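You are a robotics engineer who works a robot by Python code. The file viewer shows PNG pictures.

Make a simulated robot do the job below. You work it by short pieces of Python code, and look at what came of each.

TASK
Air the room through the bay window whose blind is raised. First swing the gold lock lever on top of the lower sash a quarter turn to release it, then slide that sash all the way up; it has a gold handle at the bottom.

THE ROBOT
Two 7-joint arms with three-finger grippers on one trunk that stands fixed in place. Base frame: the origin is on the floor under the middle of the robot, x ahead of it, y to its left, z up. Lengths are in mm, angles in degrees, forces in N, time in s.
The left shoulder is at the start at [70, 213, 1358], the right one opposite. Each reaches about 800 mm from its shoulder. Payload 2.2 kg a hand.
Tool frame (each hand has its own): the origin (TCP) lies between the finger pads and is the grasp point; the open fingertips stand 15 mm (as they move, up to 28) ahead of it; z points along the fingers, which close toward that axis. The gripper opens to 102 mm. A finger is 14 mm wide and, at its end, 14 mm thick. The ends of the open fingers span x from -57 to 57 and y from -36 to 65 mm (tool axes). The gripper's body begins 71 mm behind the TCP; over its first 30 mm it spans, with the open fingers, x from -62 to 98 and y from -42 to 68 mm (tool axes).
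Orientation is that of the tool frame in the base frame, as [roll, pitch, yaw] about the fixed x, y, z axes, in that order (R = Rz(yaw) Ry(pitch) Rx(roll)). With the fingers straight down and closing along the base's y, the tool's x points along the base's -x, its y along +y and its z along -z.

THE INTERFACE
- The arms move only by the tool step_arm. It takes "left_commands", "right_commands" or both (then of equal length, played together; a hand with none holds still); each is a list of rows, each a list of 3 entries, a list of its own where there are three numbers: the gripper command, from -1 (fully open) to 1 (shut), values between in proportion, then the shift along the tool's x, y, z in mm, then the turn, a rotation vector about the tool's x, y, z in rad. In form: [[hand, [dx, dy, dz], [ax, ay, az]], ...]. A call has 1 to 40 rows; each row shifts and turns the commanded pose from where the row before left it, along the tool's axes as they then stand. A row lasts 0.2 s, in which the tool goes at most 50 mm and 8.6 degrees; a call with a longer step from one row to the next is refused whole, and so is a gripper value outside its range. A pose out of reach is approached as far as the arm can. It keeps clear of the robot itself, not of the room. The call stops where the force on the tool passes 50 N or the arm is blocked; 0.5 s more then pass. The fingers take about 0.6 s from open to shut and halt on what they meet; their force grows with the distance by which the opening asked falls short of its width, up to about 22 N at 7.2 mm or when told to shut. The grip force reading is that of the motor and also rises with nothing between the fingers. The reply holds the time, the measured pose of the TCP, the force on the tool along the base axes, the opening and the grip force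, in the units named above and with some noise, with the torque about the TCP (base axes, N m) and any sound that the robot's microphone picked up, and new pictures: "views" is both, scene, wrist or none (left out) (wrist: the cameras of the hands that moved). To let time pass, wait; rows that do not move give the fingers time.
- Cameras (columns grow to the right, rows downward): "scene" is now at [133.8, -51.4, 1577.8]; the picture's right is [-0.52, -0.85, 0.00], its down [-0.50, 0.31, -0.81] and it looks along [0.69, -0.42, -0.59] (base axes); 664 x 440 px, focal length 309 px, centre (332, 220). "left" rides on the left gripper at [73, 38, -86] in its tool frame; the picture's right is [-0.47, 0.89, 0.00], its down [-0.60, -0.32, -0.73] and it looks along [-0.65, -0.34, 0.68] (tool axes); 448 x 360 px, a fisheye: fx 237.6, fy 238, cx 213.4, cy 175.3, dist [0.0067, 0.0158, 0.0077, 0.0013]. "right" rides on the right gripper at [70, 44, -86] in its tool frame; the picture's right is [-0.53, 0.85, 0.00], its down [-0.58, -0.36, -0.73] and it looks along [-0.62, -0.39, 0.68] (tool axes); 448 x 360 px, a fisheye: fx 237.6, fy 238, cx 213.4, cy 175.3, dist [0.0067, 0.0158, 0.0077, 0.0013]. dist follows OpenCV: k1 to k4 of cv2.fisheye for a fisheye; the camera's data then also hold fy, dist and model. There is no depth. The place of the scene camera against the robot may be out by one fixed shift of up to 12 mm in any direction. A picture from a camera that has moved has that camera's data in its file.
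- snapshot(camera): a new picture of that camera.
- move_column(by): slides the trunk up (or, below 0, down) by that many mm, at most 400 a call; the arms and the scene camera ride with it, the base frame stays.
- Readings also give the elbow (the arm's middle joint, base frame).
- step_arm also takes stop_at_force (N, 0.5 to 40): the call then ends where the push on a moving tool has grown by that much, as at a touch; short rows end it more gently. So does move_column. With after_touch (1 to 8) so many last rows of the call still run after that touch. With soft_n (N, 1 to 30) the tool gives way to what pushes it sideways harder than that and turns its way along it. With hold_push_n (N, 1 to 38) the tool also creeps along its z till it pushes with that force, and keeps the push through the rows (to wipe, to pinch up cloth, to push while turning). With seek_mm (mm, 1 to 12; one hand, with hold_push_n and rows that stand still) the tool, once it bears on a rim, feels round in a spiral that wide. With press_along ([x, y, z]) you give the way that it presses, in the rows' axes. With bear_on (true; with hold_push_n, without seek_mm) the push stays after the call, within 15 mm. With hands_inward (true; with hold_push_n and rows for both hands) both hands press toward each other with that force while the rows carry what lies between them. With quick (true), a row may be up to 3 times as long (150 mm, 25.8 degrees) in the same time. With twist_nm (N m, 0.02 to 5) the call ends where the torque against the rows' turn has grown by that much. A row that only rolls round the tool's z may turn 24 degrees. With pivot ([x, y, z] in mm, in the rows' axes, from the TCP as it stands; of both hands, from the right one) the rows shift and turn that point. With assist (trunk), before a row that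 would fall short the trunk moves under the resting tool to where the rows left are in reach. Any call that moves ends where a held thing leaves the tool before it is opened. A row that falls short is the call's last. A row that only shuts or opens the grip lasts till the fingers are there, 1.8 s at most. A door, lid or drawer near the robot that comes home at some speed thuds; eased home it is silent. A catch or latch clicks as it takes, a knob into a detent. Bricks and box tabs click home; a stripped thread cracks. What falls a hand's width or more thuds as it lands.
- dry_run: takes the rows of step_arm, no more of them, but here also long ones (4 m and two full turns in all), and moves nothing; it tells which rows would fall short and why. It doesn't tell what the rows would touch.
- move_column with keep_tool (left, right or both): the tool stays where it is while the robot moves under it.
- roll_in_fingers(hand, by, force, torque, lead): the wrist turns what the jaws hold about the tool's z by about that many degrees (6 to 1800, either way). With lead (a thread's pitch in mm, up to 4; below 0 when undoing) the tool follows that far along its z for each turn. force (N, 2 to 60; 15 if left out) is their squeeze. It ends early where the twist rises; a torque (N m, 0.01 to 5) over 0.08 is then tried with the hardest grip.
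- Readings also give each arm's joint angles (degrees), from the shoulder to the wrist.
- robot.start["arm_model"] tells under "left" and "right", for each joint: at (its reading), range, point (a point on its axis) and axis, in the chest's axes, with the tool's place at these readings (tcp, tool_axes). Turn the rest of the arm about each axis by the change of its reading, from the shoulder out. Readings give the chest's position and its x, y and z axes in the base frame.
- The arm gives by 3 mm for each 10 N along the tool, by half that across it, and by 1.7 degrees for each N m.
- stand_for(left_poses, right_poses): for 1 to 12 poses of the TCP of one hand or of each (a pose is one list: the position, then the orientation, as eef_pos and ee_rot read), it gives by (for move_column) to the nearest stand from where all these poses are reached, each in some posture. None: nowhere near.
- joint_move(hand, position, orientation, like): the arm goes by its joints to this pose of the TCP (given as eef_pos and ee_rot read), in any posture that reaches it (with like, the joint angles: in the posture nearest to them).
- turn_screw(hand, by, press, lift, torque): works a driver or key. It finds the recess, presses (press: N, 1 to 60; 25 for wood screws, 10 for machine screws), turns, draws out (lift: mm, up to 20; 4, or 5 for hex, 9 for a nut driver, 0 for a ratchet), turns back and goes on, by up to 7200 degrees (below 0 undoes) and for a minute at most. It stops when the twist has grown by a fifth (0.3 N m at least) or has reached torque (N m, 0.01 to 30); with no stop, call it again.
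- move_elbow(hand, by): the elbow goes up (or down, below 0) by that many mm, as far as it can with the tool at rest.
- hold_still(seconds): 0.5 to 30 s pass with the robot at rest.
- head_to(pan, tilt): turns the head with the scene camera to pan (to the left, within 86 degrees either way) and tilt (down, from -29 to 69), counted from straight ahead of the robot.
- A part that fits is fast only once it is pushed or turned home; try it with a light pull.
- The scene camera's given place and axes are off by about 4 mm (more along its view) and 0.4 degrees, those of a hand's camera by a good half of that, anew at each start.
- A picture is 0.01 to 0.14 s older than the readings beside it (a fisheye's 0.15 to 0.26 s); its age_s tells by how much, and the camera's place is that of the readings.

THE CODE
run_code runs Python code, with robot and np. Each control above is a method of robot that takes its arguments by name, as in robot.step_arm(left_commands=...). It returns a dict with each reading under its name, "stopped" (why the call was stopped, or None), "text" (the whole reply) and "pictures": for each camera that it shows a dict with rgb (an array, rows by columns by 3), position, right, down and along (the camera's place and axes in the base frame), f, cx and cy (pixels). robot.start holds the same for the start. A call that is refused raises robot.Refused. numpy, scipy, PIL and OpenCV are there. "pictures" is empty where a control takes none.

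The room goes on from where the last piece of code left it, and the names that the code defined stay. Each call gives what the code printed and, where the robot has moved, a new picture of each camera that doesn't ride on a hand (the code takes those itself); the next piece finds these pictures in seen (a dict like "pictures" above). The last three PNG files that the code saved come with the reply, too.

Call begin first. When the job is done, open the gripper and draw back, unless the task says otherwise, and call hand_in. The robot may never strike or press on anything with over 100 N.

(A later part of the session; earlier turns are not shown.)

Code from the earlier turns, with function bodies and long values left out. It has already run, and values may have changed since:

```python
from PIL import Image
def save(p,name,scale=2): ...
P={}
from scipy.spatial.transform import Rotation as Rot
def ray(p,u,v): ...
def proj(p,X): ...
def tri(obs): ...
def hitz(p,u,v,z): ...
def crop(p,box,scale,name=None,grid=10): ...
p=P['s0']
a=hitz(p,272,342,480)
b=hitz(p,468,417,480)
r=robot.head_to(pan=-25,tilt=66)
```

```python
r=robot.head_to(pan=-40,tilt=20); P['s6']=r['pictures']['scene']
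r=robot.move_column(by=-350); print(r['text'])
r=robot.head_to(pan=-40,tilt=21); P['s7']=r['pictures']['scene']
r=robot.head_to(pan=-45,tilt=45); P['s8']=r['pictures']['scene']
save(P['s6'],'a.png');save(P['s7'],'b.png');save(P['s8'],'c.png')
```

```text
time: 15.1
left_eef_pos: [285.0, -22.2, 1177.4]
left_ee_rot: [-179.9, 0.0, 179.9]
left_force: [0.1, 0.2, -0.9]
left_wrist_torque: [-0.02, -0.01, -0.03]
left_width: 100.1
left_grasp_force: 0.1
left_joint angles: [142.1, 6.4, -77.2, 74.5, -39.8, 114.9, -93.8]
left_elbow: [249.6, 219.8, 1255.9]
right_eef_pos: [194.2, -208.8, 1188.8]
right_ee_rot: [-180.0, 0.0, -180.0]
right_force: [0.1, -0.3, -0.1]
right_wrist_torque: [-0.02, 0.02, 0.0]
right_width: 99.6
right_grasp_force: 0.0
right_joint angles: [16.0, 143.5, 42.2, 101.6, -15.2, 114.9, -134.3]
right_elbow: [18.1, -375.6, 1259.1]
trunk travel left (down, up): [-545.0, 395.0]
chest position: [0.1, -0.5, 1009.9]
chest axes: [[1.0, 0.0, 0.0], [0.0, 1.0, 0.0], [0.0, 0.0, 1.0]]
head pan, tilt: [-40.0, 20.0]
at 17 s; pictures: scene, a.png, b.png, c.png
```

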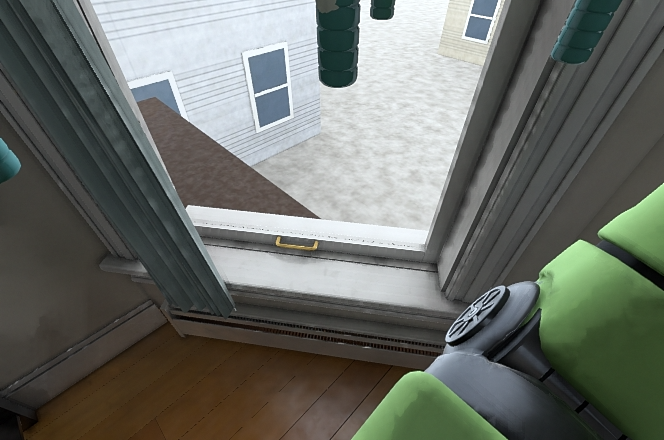

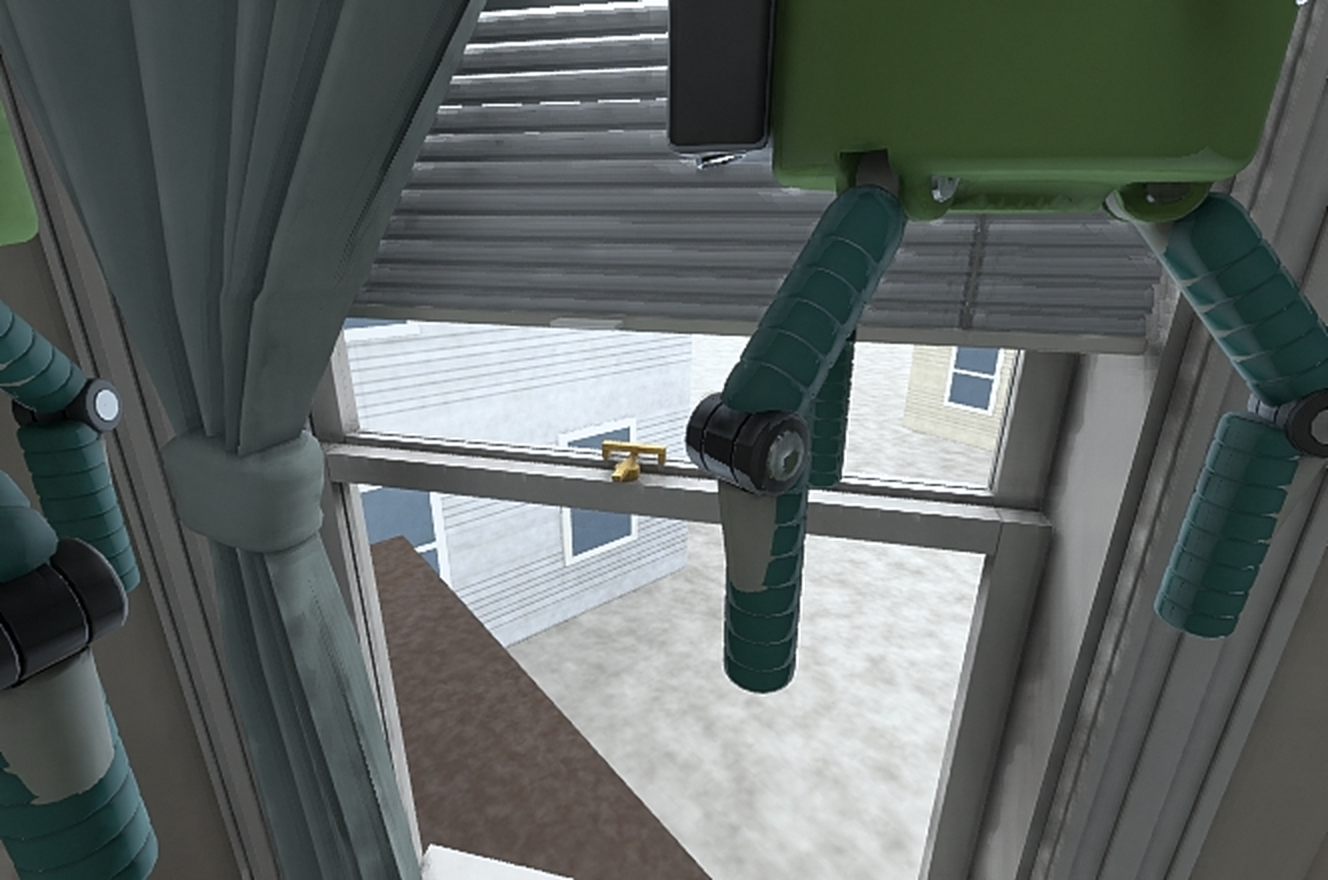

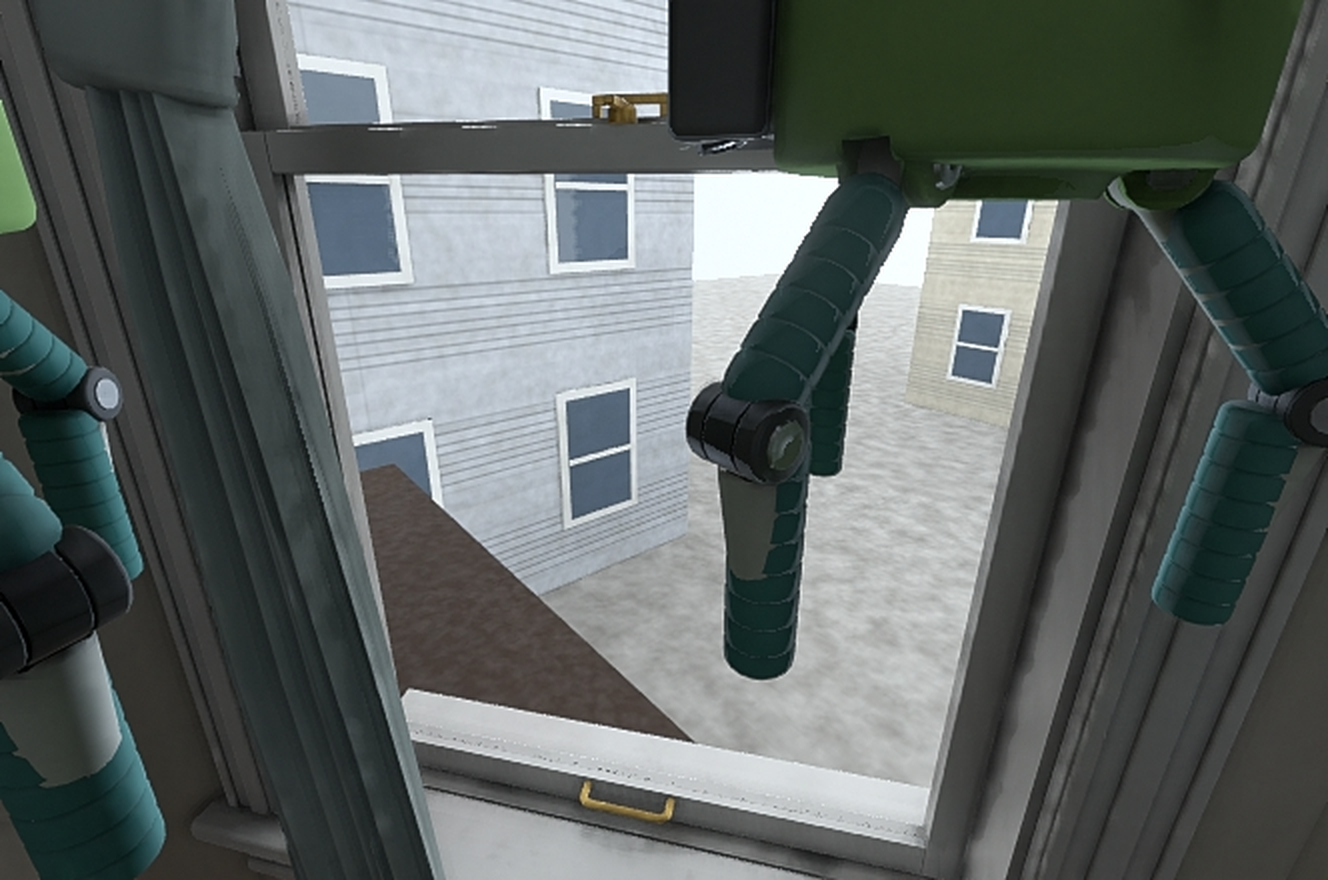

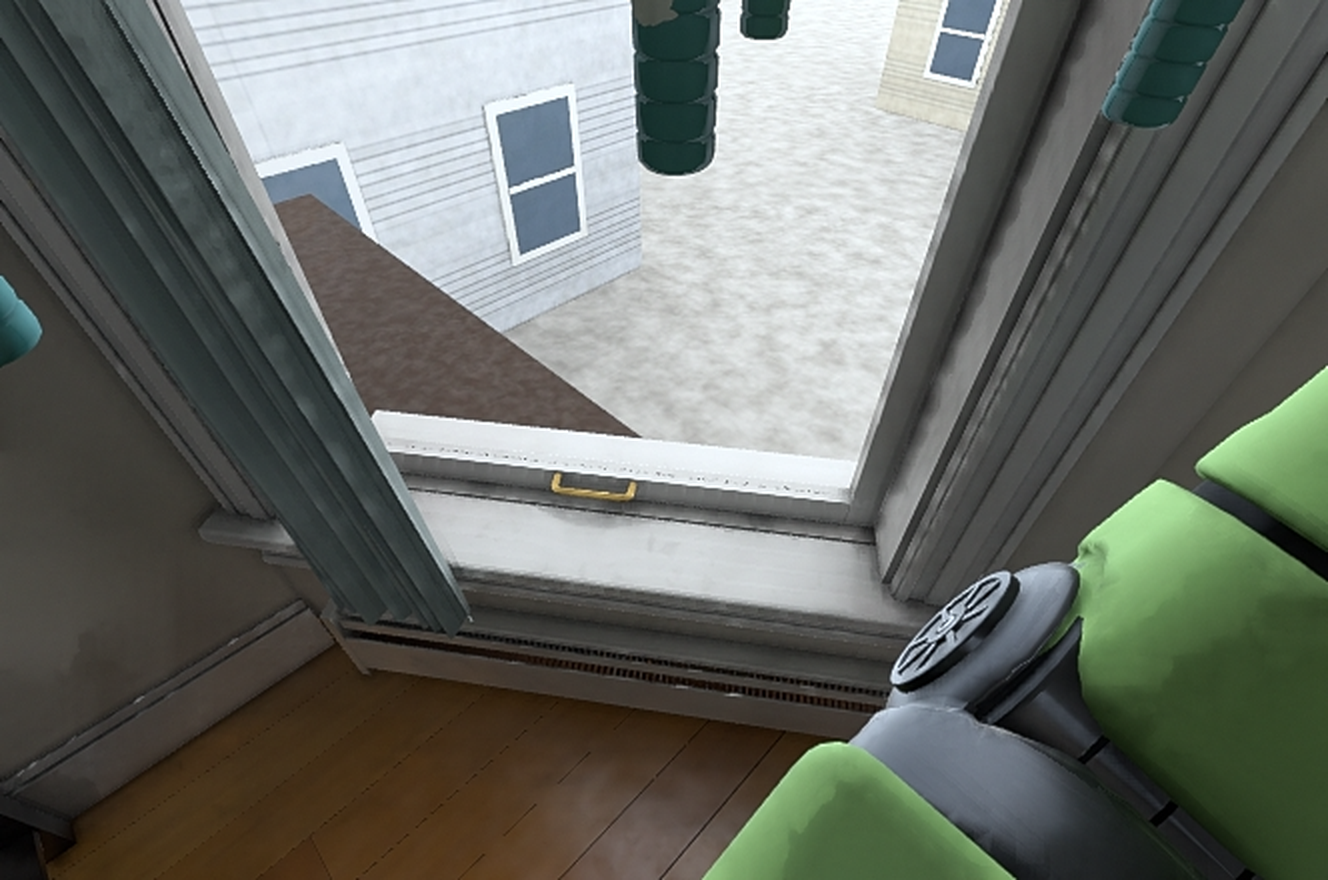

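```python
ang=np.radians(-143.2)
T=np.array([np.cos(ang),np.sin(ang),0]); N=np.array([-T[1],T[0],0]); Z=np.array([0,0,1.])
print(T,N)
def W(X): X=np.array(X,float); return np.round([X@T,X@N,X[2]],1)
def B(u,w,z): return u*T+w*N+z*Z
def show(n,obs):
    X,e=tri(obs); print(n,np.round(X,1),'uwz',W(X),e); return X
show('keeperL',[(P['s0'],353,120.5),(P['s6'],301.5,221),(P['s7'],296.5,47.5)])
show('lever end',[(P['s0'],360.5,138),(P['s6'],309,238),(P['s7'],306,52)])
show('handleL',[(P['s0'],331.5,358.5),(P['s7'],292,400),(P['s8'],278,244)])
show('handleR',[(P['s0'],361,369),(P['s7'],334,409),(P['s8'],315.5,248.5)])
show('handleLbase',[(P['s0'],332.5,351.5),(P['s7'],293,392),(P['s8'],278.5,237.5)])
show('glass lower right corner',[(P['s0'],458.5,395),(P['s7'],462,423),(P['s8'],425,251)])
show('sill/jamb right',[(P['s0'],469,417),(P['s8'],438,272)])
show('outer sill left',[(P['s0'],265,301),(P['s7'],205,344),(P['s8'],187,205)])
show('curtain tip',[(P['s0'],288,403),(P['s8'],234,309)])
show('sill left tip',[(P['s0'],196,346),(P['s8'],100,267),(P['s7'],96,413)])
show('sash top right',[(P['s0'],600,177),(P['s6'],526,263),(P['s1'],305,179)])
def hitw(p,u,v,w):
    o,d=ray(p,u,v); return o+d*(w-o@N)/(d@N)
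for (u,v) in [(440,290),(448,299),(470,300),(495,285)]: print('sillplane',W(hitz(P['s8'],u,v,450)))
print('sill front',W(hitz(P['s8'],300,293,450)))
for w in (640,670,700): print('blind bottom',W(hitw(P['s6'],294,163,w)),W(hitw(P['s0'],351,46,w)),W(hitw(P['s2'],351,325,w)))
```

```text
[-0.80073137 -0.5990236   0.        ] [ 0.5990236  -0.80073137  0.        ]
keeperL [ 698.9 -453.  1354.3] uwz [-288.3  781.4 1354.3] [array([ 0.1, -0.6]), array([0.6, 0.5]), array([-0.7,  0. ])]
lever end [ 636.5 -429.7 1338.3] uwz [-252.3  725.4 1338.3] [array([ 0.1, -0.4]), array([0.9, 0.4]), array([-1.2,  0. ])]
handleL [ 666.7 -377.8  496.5] uwz [-307.5  701.9  496.5] [array([ 0.5, -0.1]), array([0.6, 0.2]), array([-1.1,  0.1])]
handleR [ 581.2 -453.2  484.3] uwz [-193.9  711.   484.3] [array([1. , 0.1]), array([-0. ,  0.2]), array([-1.2,  0. ])]
handleLbase [ 691.9 -397.7  489.2] uwz [-315.7  732.9  489.2] [array([ 0.5, -0. ]), array([ 0.7, -0.2]), array([-1.2,  0.3])]
glass lower right corner [ 334.4 -670.1  499.3] uwz [133.7 736.9 499.3] [array([0.1, 0.1]), array([1. , 0.2]), array([-0.9, -0.1])]
sill/jamb right [ 277.2 -674.4  446.2] uwz [182.  706.1 446.2] [array([0.5, 0.4]), array([-0.6, -0.2])]
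outer sill left [1082.7 -278.   452.8] uwz [-700.4  871.1  452.8] [array([ 0.7, -0.2]), array([-0.4,  0.3]), array([-0.5,  0.1])]
curtain tip [ 700.5 -196.4  292.6] uwz [-443.3  576.9  292.6] [array([-0.2,  0.1]), array([ 0.3, -0.1])]
sill left tip [1029.1   42.8  435.3] uwz [-849.7  582.2  435.3] [array([ 0.3, -0.2]), array([-1.2, -0.1]), array([0.7, 0.7])]
sash top right [ 298.2 -697.1 1324.9] uwz [ 178.8  736.8 1324.9] [array([ 0.4, -0.1]), array([-0.2, -0.3]), array([0. , 0.5])]
sillplane [182.2 640.  450. ]
sillplane [201.4 613.6 450. ]
sillplane [261.5 619.2 450. ]
sillplane [341.1 680.  450. ]
sill front [-210.6  572.8  450. ]
blind bottom [-250.3  640.  1516.2] [-251.1  640.  1515.8] [-254.2  640.  1517.8]
blind bottom [-261.3  670.  1510.9] [-261.2  670.  1512.2] [-264.5  670.  1510. ]
blind bottom [-272.4  700.  1505.6] [-271.3  700.  1508.6] [-274.7  700.  1502.3]
at 17 s; pictures: none, as the robot has not moved
```

```python
AM=robot.start['arm_model']
def fk(hand,q,chest=(0,0,1358.4)):
    m=AM[hand]; R=np.eye(3); t=np.zeros(3); pts=[]
    for i in range(7):
        p=np.array(m['point'][i]); a=np.array(m['axis'][i]); a=a/np.linalg.norm(a)
        pts.append(R@p+t+chest)
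        Ri=Rot.from_rotvec(a*np.radians(q[i]-m['at'][i])).as_matrix()
        t=R@(p-Ri@p)+t; R=R@Ri
    return R@np.array(m['tcp'])+t+chest, R@np.array(m['tool_axes']).T, np.array(pts)
from scipy.optimize import least_squares
def ik(hand,pos,R,q0,chest=(0,0,1358.4),wreg=0.02):
    rg=np.array(AM[hand]['range']); q0=np.clip(q0,rg[:,0]+2.1,rg[:,1]-2.1)
    def f(q):
        p,Rr,_=fk(hand,q,chest)
        return np.r_[p-pos,Rot.from_matrix(Rr@R.T).as_rotvec()*300,wreg*(q-q0)]
    s=least_squares(f,q0,bounds=(rg[:,0]+2,rg[:,1]-2))
    return s.x,np.linalg.norm(s.fun[:6])
def Rm(e): return Rot.from_euler('xyz',e,degrees=True).as_matrix()
def eul(R): return Rot.from_matrix(R).as_euler('xyz',degrees=True)
def toolR(pitch,roll,yaw=0):
    # z outward (turned by yaw to the left), pitched down by pitch; roll=0: tool y up
    n=Rot.from_rotvec(Z*np.radians(yaw)).apply(N)
    z=n*np.cos(np.radians(pitch))-Z*np.sin(np.radians(pitch))
    y=n*np.sin(np.radians(pitch))+Z*np.cos(np.radians(pitch))
    x=np.cross(y,z)
    return np.c_[x,y,z]@Rot.from_rotvec([0,0,np.radians(roll)]).as_matrix()
r=robot.move_column(by=350); last=r
print(r['text'])
print(fk('right',r['right_joint angles'],np.array(r['chest position'])))
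rng=np.random.default_rng(0)
rg=np.array(AM['right']['range'])
for pitch,roll in [(25,58),(25,0),(25,180),(25,-60)]:
    R=toolR(pitch,roll); pos=B(-252,660,1370)
    print(pitch,roll,eul(R).round(1))
    for q0 in [r['right_joint angles'],[30,20,0,90,0,0,0],[30,50,0,90,0,0,0],[30,50,0,90,90,0,0],[30,50,0,90,-90,0,0]]:
        q,e=ik('right',pos,R,np.array(q0,float)); print('  ',q.round(0),round(e,1),fk('right',q)[2][3].round(0))
```

```text
time: 22.1
left_eef_pos: [284.0, -22.0, 1525.3]
left_ee_rot: [-179.9, 0.0, -180.0]
left_force: [-0.3, 0.7, 0.0]
left_wrist_torque: [0.0, -0.02, 0.02]
left_width: 100.1
left_grasp_force: 0.1
left_joint angles: [142.3, 6.3, -77.2, 74.0, -39.7, 115.3, -94.0]
left_elbow: [250.0, 218.3, 1600.4]
right_eef_pos: [193.6, -210.1, 1537.5]
right_ee_rot: [-180.0, 0.0, -180.0]
right_force: [-0.5, -0.6, -0.2]
right_wrist_torque: [0.01, 0.02, -0.02]
right_width: 99.6
right_grasp_force: 0.1
right_joint angles: [15.9, 143.7, 42.3, 101.0, -15.2, 115.2, -134.4]
right_elbow: [20.9, -377.0, 1607.6]
trunk travel left (down, up): [-895.0, 45.0]
chest position: [0.5, 0.3, 1356.1]
chest axes: [[1.0, 0.0, 0.0], [0.0, 1.0, 0.0], [0.0, 0.0, 1.0]]
head pan, tilt: [-44.9, 45.1]
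(array([ 194.84868168, -209.75626125, 1537.14306429]), array([[-9.99998823e-01,  1.07625396e-03,  1.13822628e-03],
       [ 1.07712787e-03,  9.99999223e-01,  8.02631594e-04],
       [-1.13748141e-03,  8.03826702e-04, -9.99999115e-01]]), array([[  70.5       , -145.9       , 1356.1       ],
       [  70.5       , -213.        , 1356.1       ],
       [  50.57496284, -266.53638864, 1426.24148548],
       [  21.21730227, -375.97793145, 1606.72828963],
       [  74.75510033, -332.17639882, 1669.84960076],
       [ 194.62700901, -209.94223968, 1750.64289163],
       [ 194.68409437, -209.92009066, 1695.64292571]]))
25 58 [131.3 -50.2   2.7]
   [ -43.  145.   -4.  139. -162.   92. -170.] 381.6 [ 258. -388. 1520.]
   [ 62. -21.  23.  98. 114.  79. -26.] 0.0 [ 334. -116. 1247.]
   [ -41.  145.   39.   98.   62.  -83. -104.] 0.0 [ 257. -372. 1537.]
   [ 60. -16.  17.  98. 119.  84. -23.] 0.0 [ 337. -140. 1235.]
   [  85.   45.  -63.   98. -162.  113.   42.] 0.0 [ 302. -408. 1350.]
25 0 [115.    0.   36.8]
   [ -41.  145.   39.   98. -118.   83.   18.] 0.0 [ 257. -372. 1537.]
   [ 61. -20.  22.  98. -65. -80.  96.] 0.0 [ 335. -121. 1244.]
   [ 59. -14.  15.  98. -60. -86. 100.] 0.0 [ 337. -148. 1232.]
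   [ 58.  -5.   6.  98. 128.  94. -75.] 0.0 [ 339. -191. 1221.]
   [  85.   45.  -63.   98. -162.  113.  -16.] 0.0 [ 302. -408. 1350.]
25 180 [-115.     0.  -143.2]
   [ -41.  145.   39.   98. -118.   83. -162.] 0.0 [ 257. -372. 1537.]
   [  61.   22.  -21.   98.  -22. -112.  -51.] 0.0 [ 330. -319. 1245.]
   [  62.   25.  -24.   98.  -18. -113.  -47.] 0.0 [ 328. -332. 1253.]
   [  85.   45.  -63.   98.   18. -113.  -16.] 0.0 [ 302. -408. 1350.]
   [ 58.  -5.   6.  98. -52. -94. -75.] 0.0 [ 339. -191. 1221.]
25 -60 [133.   51.7  73. ]
   [ -41.  145.   39.   98. -118.   83.  -42.] 0.0 [ 257. -372. 1537.]
   [ 59. -13.  14.  98. -59. -87.  40.] 0.0 [ 338. -153. 1230.]
   [ 58.  -5.   6.  98. -51. -94.  45.] 0.0 [ 339. -192. 1221.]
   [  62.   25.  -24.   98.  -18. -113.   73.] 0.0 [ 328. -332. 1253.]
   [ 62. -21.  23.  98. -66. -78.  36.] 0.0 [ 334. -116. 1247.]
at 22 s; pictures: scene
```

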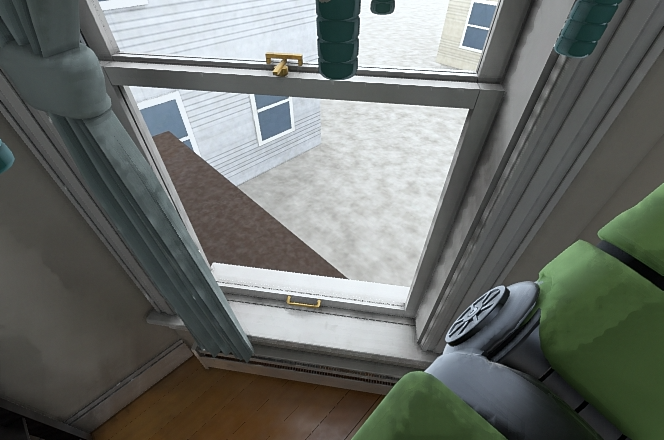

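```python
def family(hand,pos,R,chest=(0,0,1358.4),n=40):
    rg=np.array(AM[hand]['range']); out=[]
    for i in range(n):
        q0=rng.uniform(rg[:,0],rg[:,1])*0.7
        q,e=ik(hand,pos,R,q0,chest,0.002)
        if e<1: out.append(q)
    out.sort(key=lambda q:(q[5]>0,q[1]))
    return out
pos=B(-215,610,1390); R=toolR(20,58,20)
print(pos,eul(R))
for q in family('right',pos,R): print(q.round(0),fk('right',q)[2][3].round(0))
```

```text
[ 537.56163985 -359.6560626  1390.        ] [124.4828726  -52.83551595  28.10605567]
[ 56. -21.  22. 125. -42. -89. 126.] [ 322. -115. 1222.]
[ 56. -21.  22. 125. -42. -89. 126.] [ 322. -115. 1222.]
[ 56. -21.  22. 125. -42. -89. 126.] [ 322. -115. 1222.]
[ 56. -21.  22. 125. -42. -89. 126.] [ 322. -115. 1222.]
[ 56. -21.  22. 125. -42. -89. 126.] [ 322. -115. 1222.]
[ 56. -21.  22. 125. -42. -89. 126.] [ 322. -115. 1222.]
[ 56. -21.  22. 125. -42. -90. 126.] [ 322. -117. 1221.]
[ 56. -19.  21. 125. -41. -91. 127.] [ 323. -122. 1218.]
[ 53. -10.  14. 125. -36. -97. 136.] [ 324. -168. 1199.]
[ 53. -10.  14. 125. -36. -97. 136.] [ 324. -169. 1199.]
[  51.   24.   -7.  125.  -10. -112.  170.] [ 302. -332. 1204.]
[  55.   41.  -20.  125.    6. -113. -170.] [ 279. -402. 1246.]
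[  55.   41.  -20.  125.    6. -113. -170.] [ 279. -402. 1246.]
[  62.   51.  -32.  125.   15. -111. -157.] [ 261. -437. 1285.]
[  74.   59.  -48.  125.   24. -107. -146.] [ 243. -460. 1329.]
[  86.   63.  -62.  125.   29. -103. -139.] [ 231. -470. 1360.]
[ -28.  126.   38.  125.   47.  -80. -111.] [ 179. -447. 1517.]
[ -18.  137.   23.  125.   51.  -70. -101.] [ 166. -412. 1566.]
[-15. 145.  15. 125.  52. -63. -95.] [ 160. -380. 1595.]
[-15. 145.  15. 125.  52. -63. -95.] [ 160. -380. 1595.]
[ 56. -21.  22. 125. 138.  89. -54.] [ 322. -115. 1222.]
[ 56. -21.  22. 125. 138.  89. -54.] [ 322. -115. 1222.]
[ 54. -15.  17. 125. 141.  94. -49.] [ 324. -144. 1208.]
[ 51.  -4.  10. 125. 148. 101. -39.] [ 323. -196. 1192.]
[ 50.  15.  -1. 125. 162. 110. -20.] [ 311. -290. 1192.]
[  65.   53.  -36.  125. -162.  110.   26.] [ 256. -444. 1297.]
[  65.   53.  -36.  125. -162.  110.   26.] [ 256. -444. 1297.]
[  65.   53.  -36.  125. -162.  110.   26.] [ 256. -444. 1297.]
[ -34.  122.   47.  125. -135.   85.   65.] [ 186. -459. 1493.]
[ -25.  128.   34.  125. -132.   78.   71.] [ 176. -441. 1528.]
[ -22.  132.   29.  125. -131.   75.   74.] [ 171. -429. 1545.]
[ -21.  132.   28.  125. -131.   74.   75.] [ 171. -428. 1547.]
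[ -19.  136.   24.  125. -130.   71.   78.] [ 167. -415. 1563.]
[ -15.  145.   15.  125. -128.   63.   85.] [ 160. -380. 1595.]
at 22 s; pictures: none, as the robot has not moved
```

```python
q0=np.array(last['right_joint angles'])
def sweep(q0,q1,chest=(0,0,1358.4),hand='right'):
    for s in np.linspace(0,1,9):
        p,R,pts=fk(hand,q0+(np.array(q1)-q0)*s,chest)
        print(f'{s:.2f} tcp',p.round(0),W(p).round(0),'wrist',pts[5].round(0),'elbow',pts[3].round(0))
for q1 in ([-22,132,29,125,-131,75,74],[-20,133,27,125,50,-72,-103],[50,15,-1,125,162,110,-20]):
    print(q1); sweep(q0,q1)
```

```text
[-22, 132, 29, 125, -131, 75, 74]
0.00 tcp [ 194. -210. 1539.] [ -30.  285. 1539.] wrist [ 194. -210. 1753.] elbow [  21. -376. 1609.]
0.12 tcp [ 254. -242. 1515.] [ -58.  346. 1515.] wrist [ 234. -216. 1726.] elbow [  43. -383. 1608.]
0.25 tcp [ 308. -276. 1492.] [ -81.  406. 1492.] wrist [ 269. -222. 1695.] elbow [  65. -390. 1604.]
0.38 tcp [ 357. -310. 1472.] [-100.  462. 1472.] wrist [ 300. -227. 1661.] elbow [  86. -397. 1599.]
0.50 tcp [ 401. -340. 1455.] [-118.  512. 1455.] wrist [ 325. -232. 1624.] elbow [ 106. -403. 1592.]
0.62 tcp [ 442. -361. 1440.] [-138.  554. 1440.] wrist [ 345. -237. 1584.] elbow [ 125. -410. 1583.]
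0.75 tcp [ 479. -372. 1426.] [-161.  585. 1426.] wrist [ 359. -241. 1544.] elbow [ 142. -416. 1572.]
0.88 tcp [ 512. -371. 1410.] [-188.  604. 1410.] wrist [ 367. -245. 1503.] elbow [ 158. -422. 1559.]
1.00 tcp [ 538. -358. 1391.] [-217.  609. 1391.] wrist [ 370. -248. 1463.] elbow [ 173. -428. 1546.]
[-20, 133, 27, 125, 50, -72, -103]
0.00 tcp [ 194. -210. 1539.] [ -30.  285. 1539.] wrist [ 194. -210. 1753.] elbow [  21. -376. 1609.]
0.12 tcp [ 246. -137. 1529.] [-114.  257. 1529.] wrist [ 233. -216. 1727.] elbow [  42. -383. 1608.]
0.25 tcp [ 298.  -78. 1542.] [-192.  241. 1542.] wrist [ 268. -222. 1696.] elbow [  63. -389. 1605.]
0.38 tcp [ 361.  -48. 1566.] [-260.  254. 1566.] wrist [ 298. -228. 1662.] elbow [  83. -395. 1600.]
0.50 tcp [ 435.  -56. 1583.] [-315.  305. 1582.] wrist [ 323. -233. 1625.] elbow [ 102. -402. 1594.]
0.62 tcp [ 508. -103. 1573.] [-345.  386. 1573.] wrist [ 343. -238. 1587.] elbow [ 120. -408. 1585.]
0.75 tcp [ 560. -179. 1531.] [-342.  479. 1531.] wrist [ 357. -242. 1547.] elbow [ 137. -414. 1576.]
0.88 tcp [ 574. -269. 1464.] [-298.  559. 1464.] wrist [ 365. -246. 1506.] elbow [ 153. -419. 1564.]
1.00 tcp [ 539. -355. 1392.] [-219.  607. 1392.] wrist [ 368. -250. 1466.] elbow [ 168. -425. 1552.]
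[50, 15, -1, 125, 162, 110, -20]
0.00 tcp [ 194. -210. 1539.] [ -30.  285. 1539.] wrist [ 194. -210. 1753.] elbow [  21. -376. 1609.]
0.12 tcp [ 133. -215. 1548.] [  22.  252. 1548.] wrist [ 194. -309. 1729.] elbow [  23. -442. 1552.]
0.25 tcp [  75. -253. 1579.] [  91.  248. 1579.] wrist [ 207. -386. 1682.] elbow [  41. -488. 1482.]
0.38 tcp [  42. -339. 1604.] [ 169.  297. 1604.] wrist [ 233. -433. 1622.] elbow [  73. -512. 1407.]
0.50 tcp [  58. -455. 1596.] [ 226.  399. 1596.] wrist [ 269. -448. 1561.] elbow [ 117. -512. 1335.]
0.62 tcp [ 139. -556. 1546.] [ 222.  528. 1546.] wrist [ 309. -431. 1509.] elbow [ 170. -486. 1272.]
0.75 tcp [ 275. -589. 1472.] [ 133.  637. 1472.] wrist [ 344. -387. 1474.] elbow [ 225. -438. 1226.]
0.88 tcp [ 427. -523. 1410.] [ -29.  674. 1410.] wrist [ 366. -324. 1459.] elbow [ 274. -371. 1199.]
1.00 tcp [ 536. -362. 1390.] [-212.  611. 1390.] wrist [ 369. -252. 1464.] elbow [ 312. -291. 1193.]
at 22 s; pictures: none, as the robot has not moved
```

```python
pos=B(-210,595,1385); R=toolR(20,58,20)
r=robot.joint_move(hand='right',position=pos.tolist(),orientation=eul(R).tolist(),like=[-22,132,29,125,-131,75,74]); last=r
print(r['text'])
P['r1']=robot.snapshot(camera='right')['pictures']['right']; save(P['r1'],'a.png',3)
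r=robot.head_to(pan=-38,tilt=22); save(r['pictures']['scene'],'b.png')
```

```text
time: 26.9
left_eef_pos: [284.5, -23.1, 1526.9]
left_ee_rot: [-179.9, 0.1, -180.0]
left_force: [0.7, -0.8, 0.6]
left_wrist_torque: [-0.01, 0.0, 0.01]
left_width: 100.1
left_grasp_force: 0.0
left_joint angles: [142.3, 6.3, -77.2, 73.9, -39.7, 115.3, -94.0]
left_elbow: [250.6, 219.3, 1598.1]
right_eef_pos: [526.3, -349.9, 1384.5]
right_ee_rot: [124.5, -53.0, 28.0]
right_force: [-0.2, -1.5, 0.2]
right_wrist_torque: [0.0, -0.01, 0.02]
right_width: 99.6
right_grasp_force: 0.1
right_joint angles: [-21.7, 131.3, 29.9, 128.3, -130.9, 77.8, 76.2]
right_elbow: [172.4, -428.5, 1543.9]
trunk travel left (down, up): [-895.0, 45.0]
chest position: [0.3, 0.2, 1356.6]
chest axes: [[1.0, 0.0, 0.0002], [0.0, 1.0, 0.0001], [-0.0002, -0.0001, 1.0]]
head pan, tilt: [-44.9, 45.1]
at 28 s; pictures: scene, a.png, b.png
```

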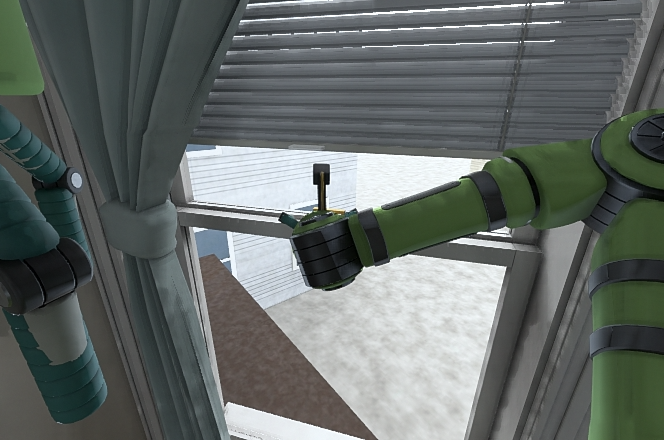

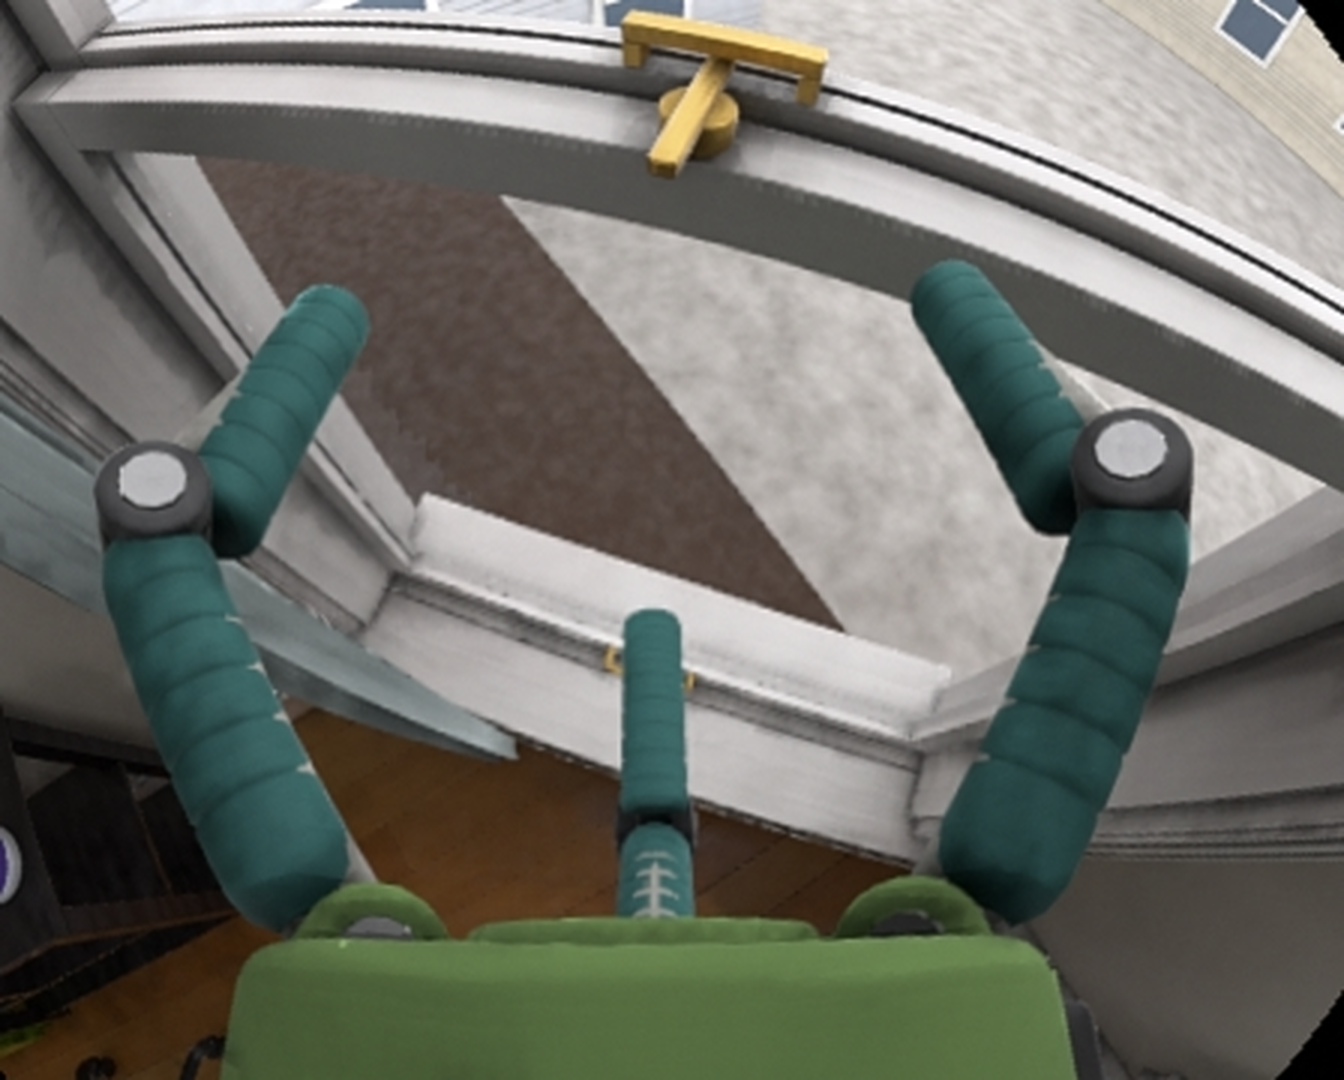

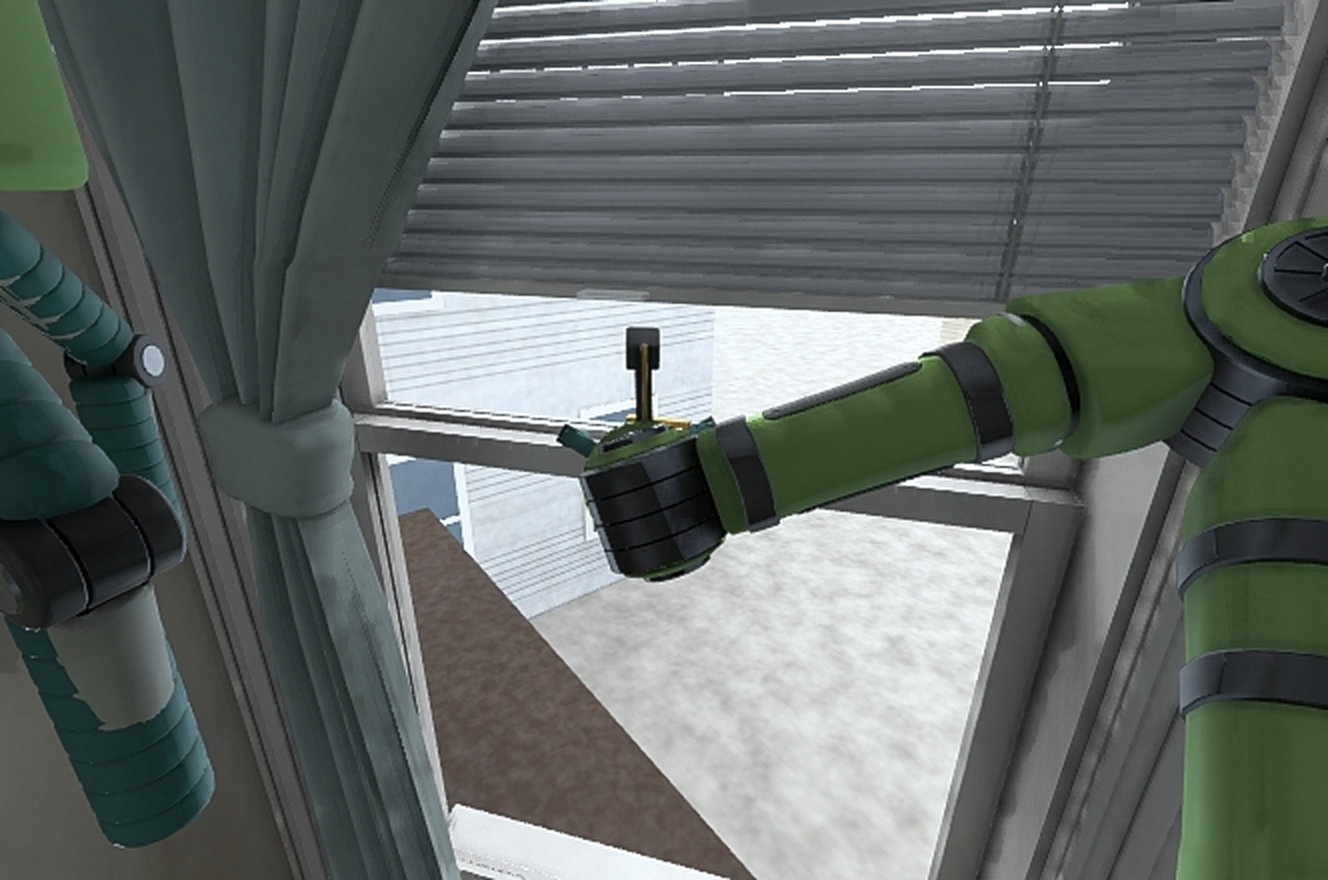

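```python
def cur(hand='right'): return np.array(last[hand+'_eef_pos']),Rm(last[hand+'_ee_rot'])
def mkrows(p0,R0,poses,g,step=25,astep=5):
    rows=[]
    for p1,R1 in poses:
        rv=Rot.from_matrix(R0.T@R1).as_rotvec()
        n=int(max(1,np.ceil(np.linalg.norm(p1-p0)/step),np.ceil(np.degrees(np.linalg.norm(rv))/astep)))
        for i in range(n):
            Ri=R0@Rot.from_rotvec(rv*i/n).as_matrix()
            rows.append([g,(Ri.T@(p1-p0)/n).tolist(),(rv/n).tolist()])
        p0,R0=p1,R1
    return rows
def brief(r,hand='right'):
    print('t',r['time'],'stop',r['stopped'],'uwz',W(r[hand+'_eef_pos']),'rot',r[hand+'_ee_rot'],'F(uwz)',W(r[hand+'_force']),'tq',r[hand+'_wrist_torque'],'w',r[hand+'_width'],'gf',r[hand+'_grasp_force'],'q',r[hand+'_joint angles'],'elb',r[hand+'_elbow'])
    for l in r['text'].split('\n'):
        if not l.startswith(('time','left_','right_','trunk travel','chest','head pan')): print('   >>',l)
def go(p,R,g,hand='right',step=25,astep=5,**kw):
    global last
    p0,R0=cur(hand)
    rows=mkrows(p0,R0,[(np.array(p,float),R)],g,step,astep)
    last=robot.step_arm(**{hand+'_commands':rows},**kw); brief(last,hand); return last
def snap(name,cam='right',wait=0.5):
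    global last
    if wait: last=robot.hold_still(seconds=wait)
    P[name]=robot.snapshot(camera=cam)['pictures'][cam]; return P[name]
go(B(-275,640,1385),toolR(15,58,0),-1); snap('r2')
go(B(-175,660,1370),toolR(15,58,28),-1); snap('r3')
go(B(-230,660,1360),toolR(15,58,10),1); snap('r4',wait=1)
brief(last)
save(P['r2'],'a.png',3);save(P['r3'],'b.png',3);save(P['r4'],'c.png',3)
```

```text
t 29.7 stop None uwz [-273.2  638.8 1384.6] rot [116.8, -54.8, 14.4] F(uwz) [-0.5  0.1  0.2] tq [-0.02, -0.02, -0.03] w 99.6 gf 0.1 q [-48.4, 146.1, 47.2, 100.2, -130.1, 95.1, 79.5] elb [279.8, -366.6, 1515.8]
   >> right joints allow a turn about the tool's z of: [100.0, -250.0]
t 32.0 stop None uwz [-175.4  658.5 1370.8] rot [116.7, -54.9, 42.3] F(uwz) [-0.1  0.6  0.7] tq [0.0, 0.0, 0.0] w 100.1 gf 0.2 q [-25.7, 102.5, 34.6, 126.9, -150.1, 69.2, 52.2] elb [126.6, -501.4, 1422.7]
   >> right joints allow a turn about the tool's z of: [120.0, -270.0]
t 33.8 stop None uwz [-229.8  662.4 1362.1] rot [116.8, -55.3, 24.5] F(uwz) [ 0.3 -0.3 -0.4] tq [0.04, 0.03, 0.0] w 0.1 gf 21.7 q [-42.7, 130.7, 40.8, 113.7, -142.2, 85.4, 77.0] elb [228.6, -429.2, 1498.8]
   >> right joints allow a turn about the tool's z of: [110.0, -260.0]
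t 34.8 stop None uwz [-228.7  661.5 1362.7] rot [116.9, -55.5, 24.4] F(uwz) [-0.3 -0.1  0. ] tq [0.0, -0.02, -0.01] w 0.1 gf 22.1 q [-42.7, 130.6, 40.8, 113.7, -142.2, 85.4, 77.0] elb [228.6, -429.2, 1498.8]
at 35 s; pictures: scene, a.png, b.png, c.png
```

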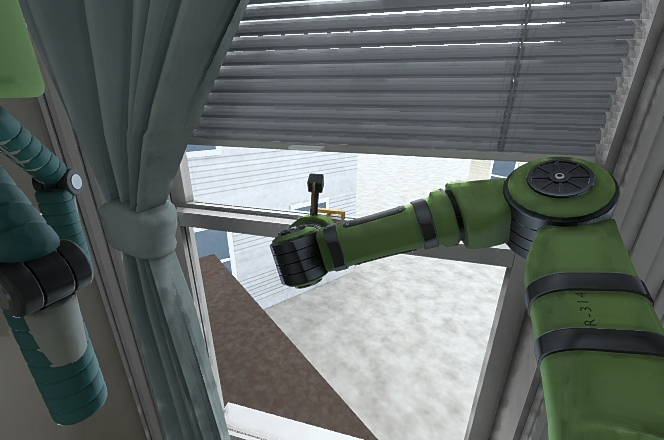

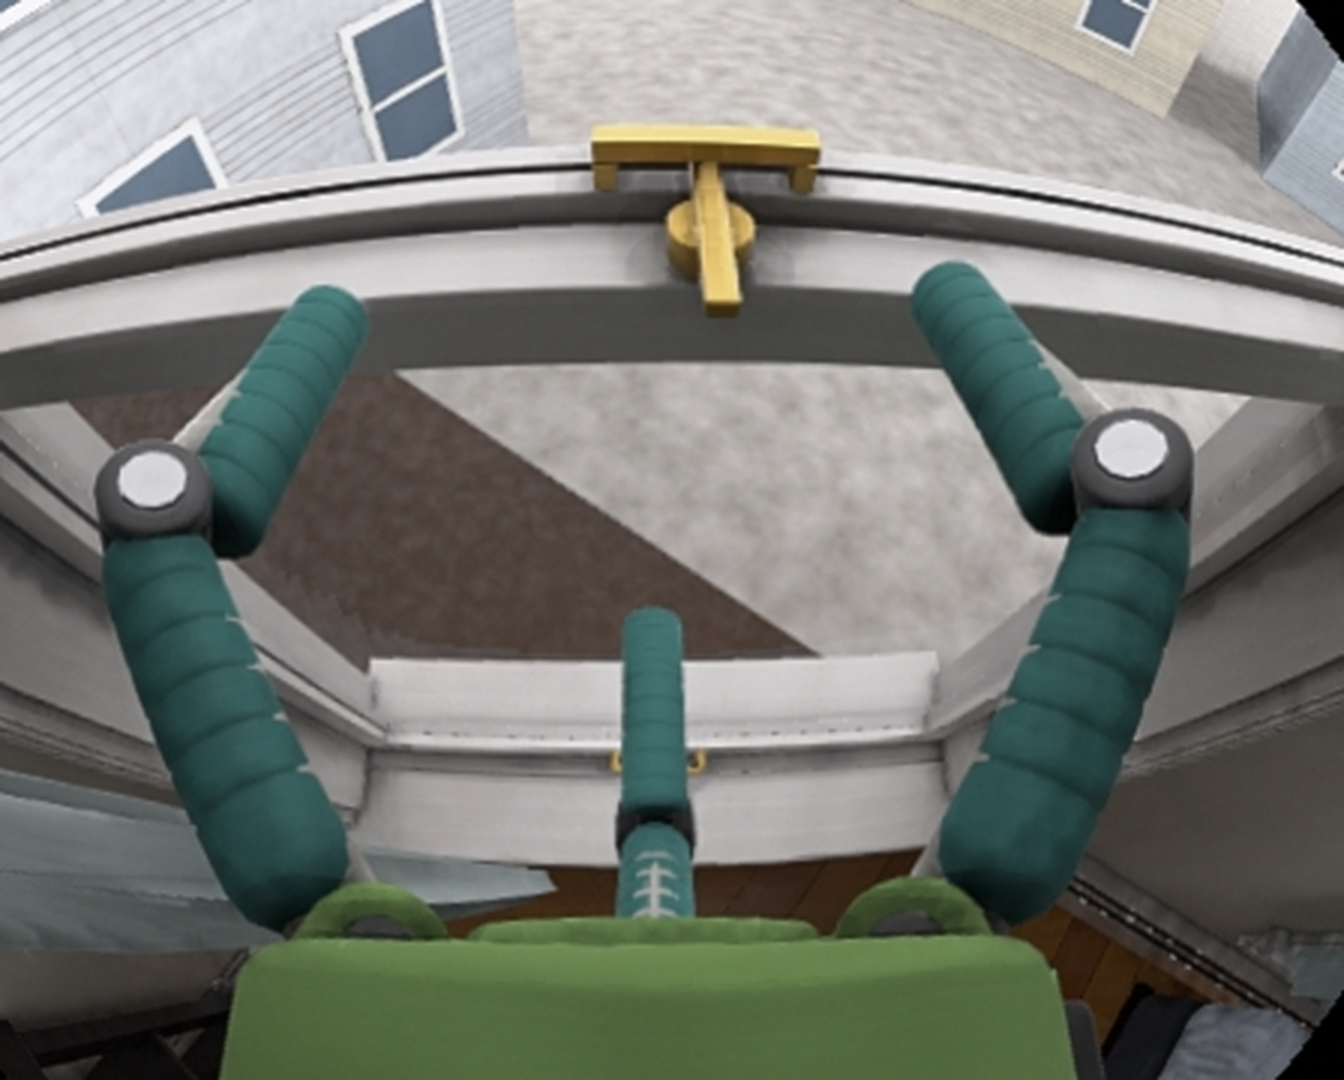

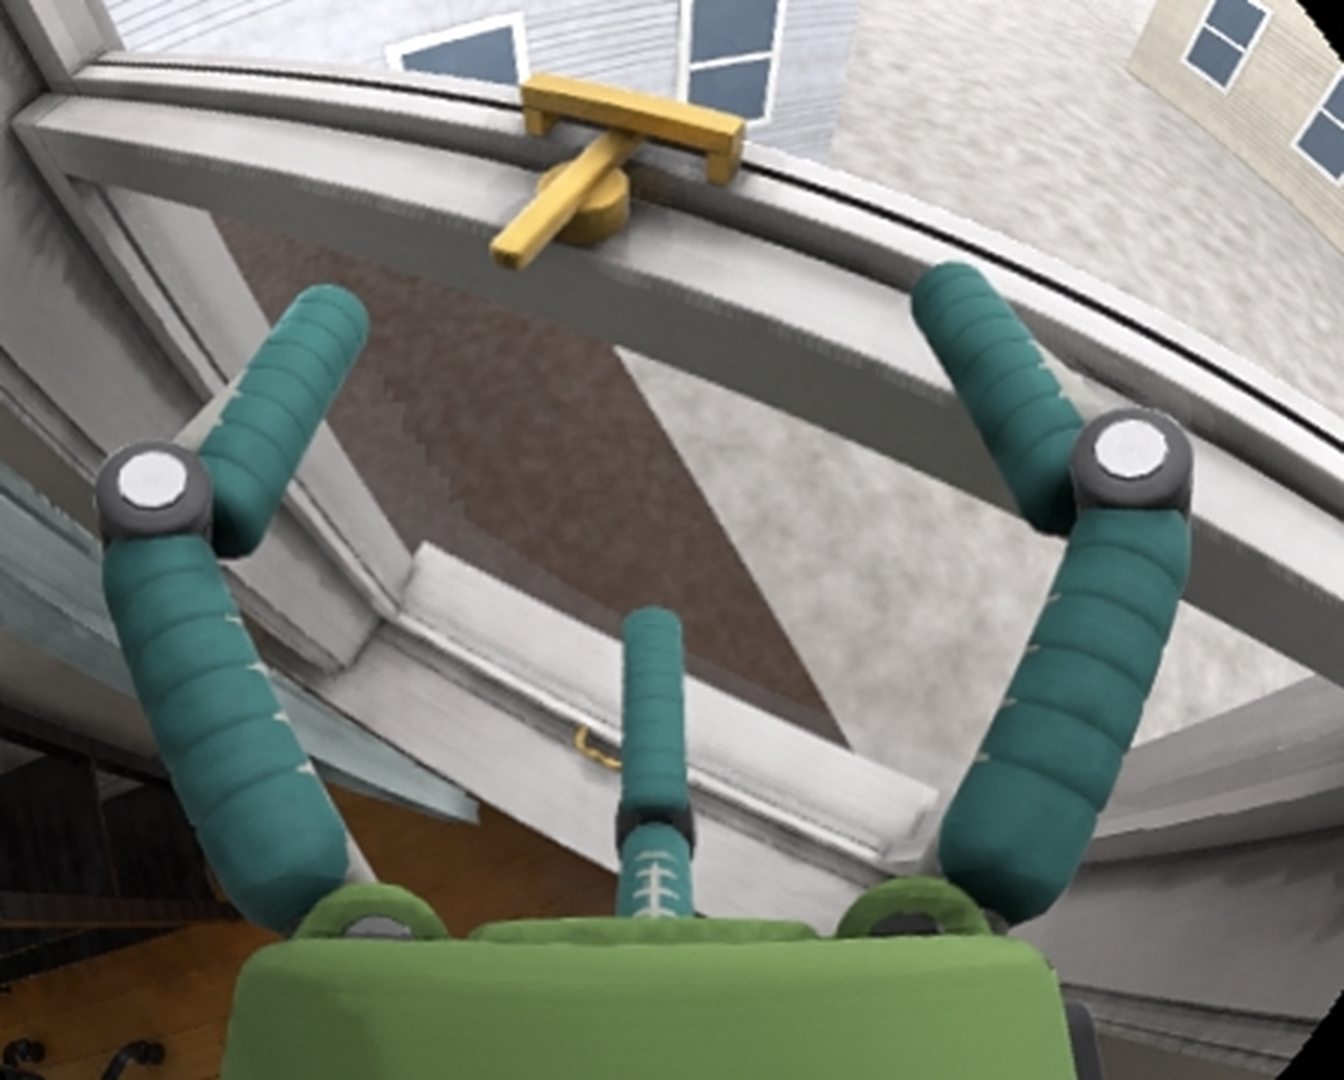

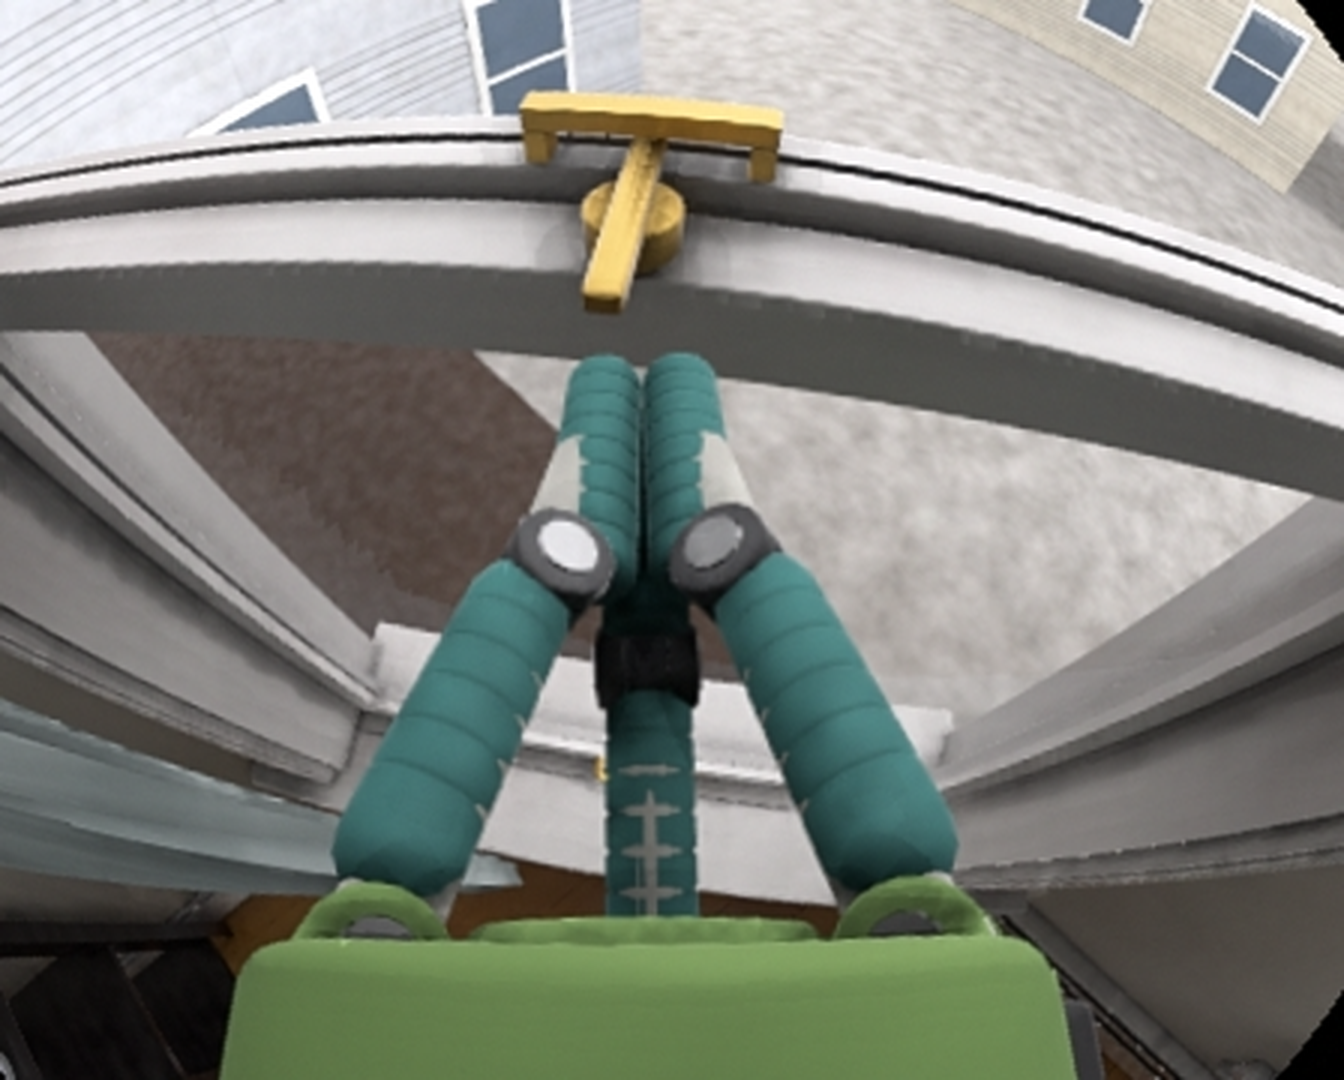

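```python
ims=[crop(P['r1'],(195,0,285,70),8),crop(P['r2'],(190,38,280,108),8),crop(P['r3'],(160,22,250,92),8),crop(P['r4'],(172,33,262,108),8)]
M=Image.new('RGB',(1440,1160))
for i,im in enumerate(ims): M.paste(im,((i%2)*720,(i//2)*560))
M.save('a.png')
```

```text
at 35 s; pictures: a.png
```

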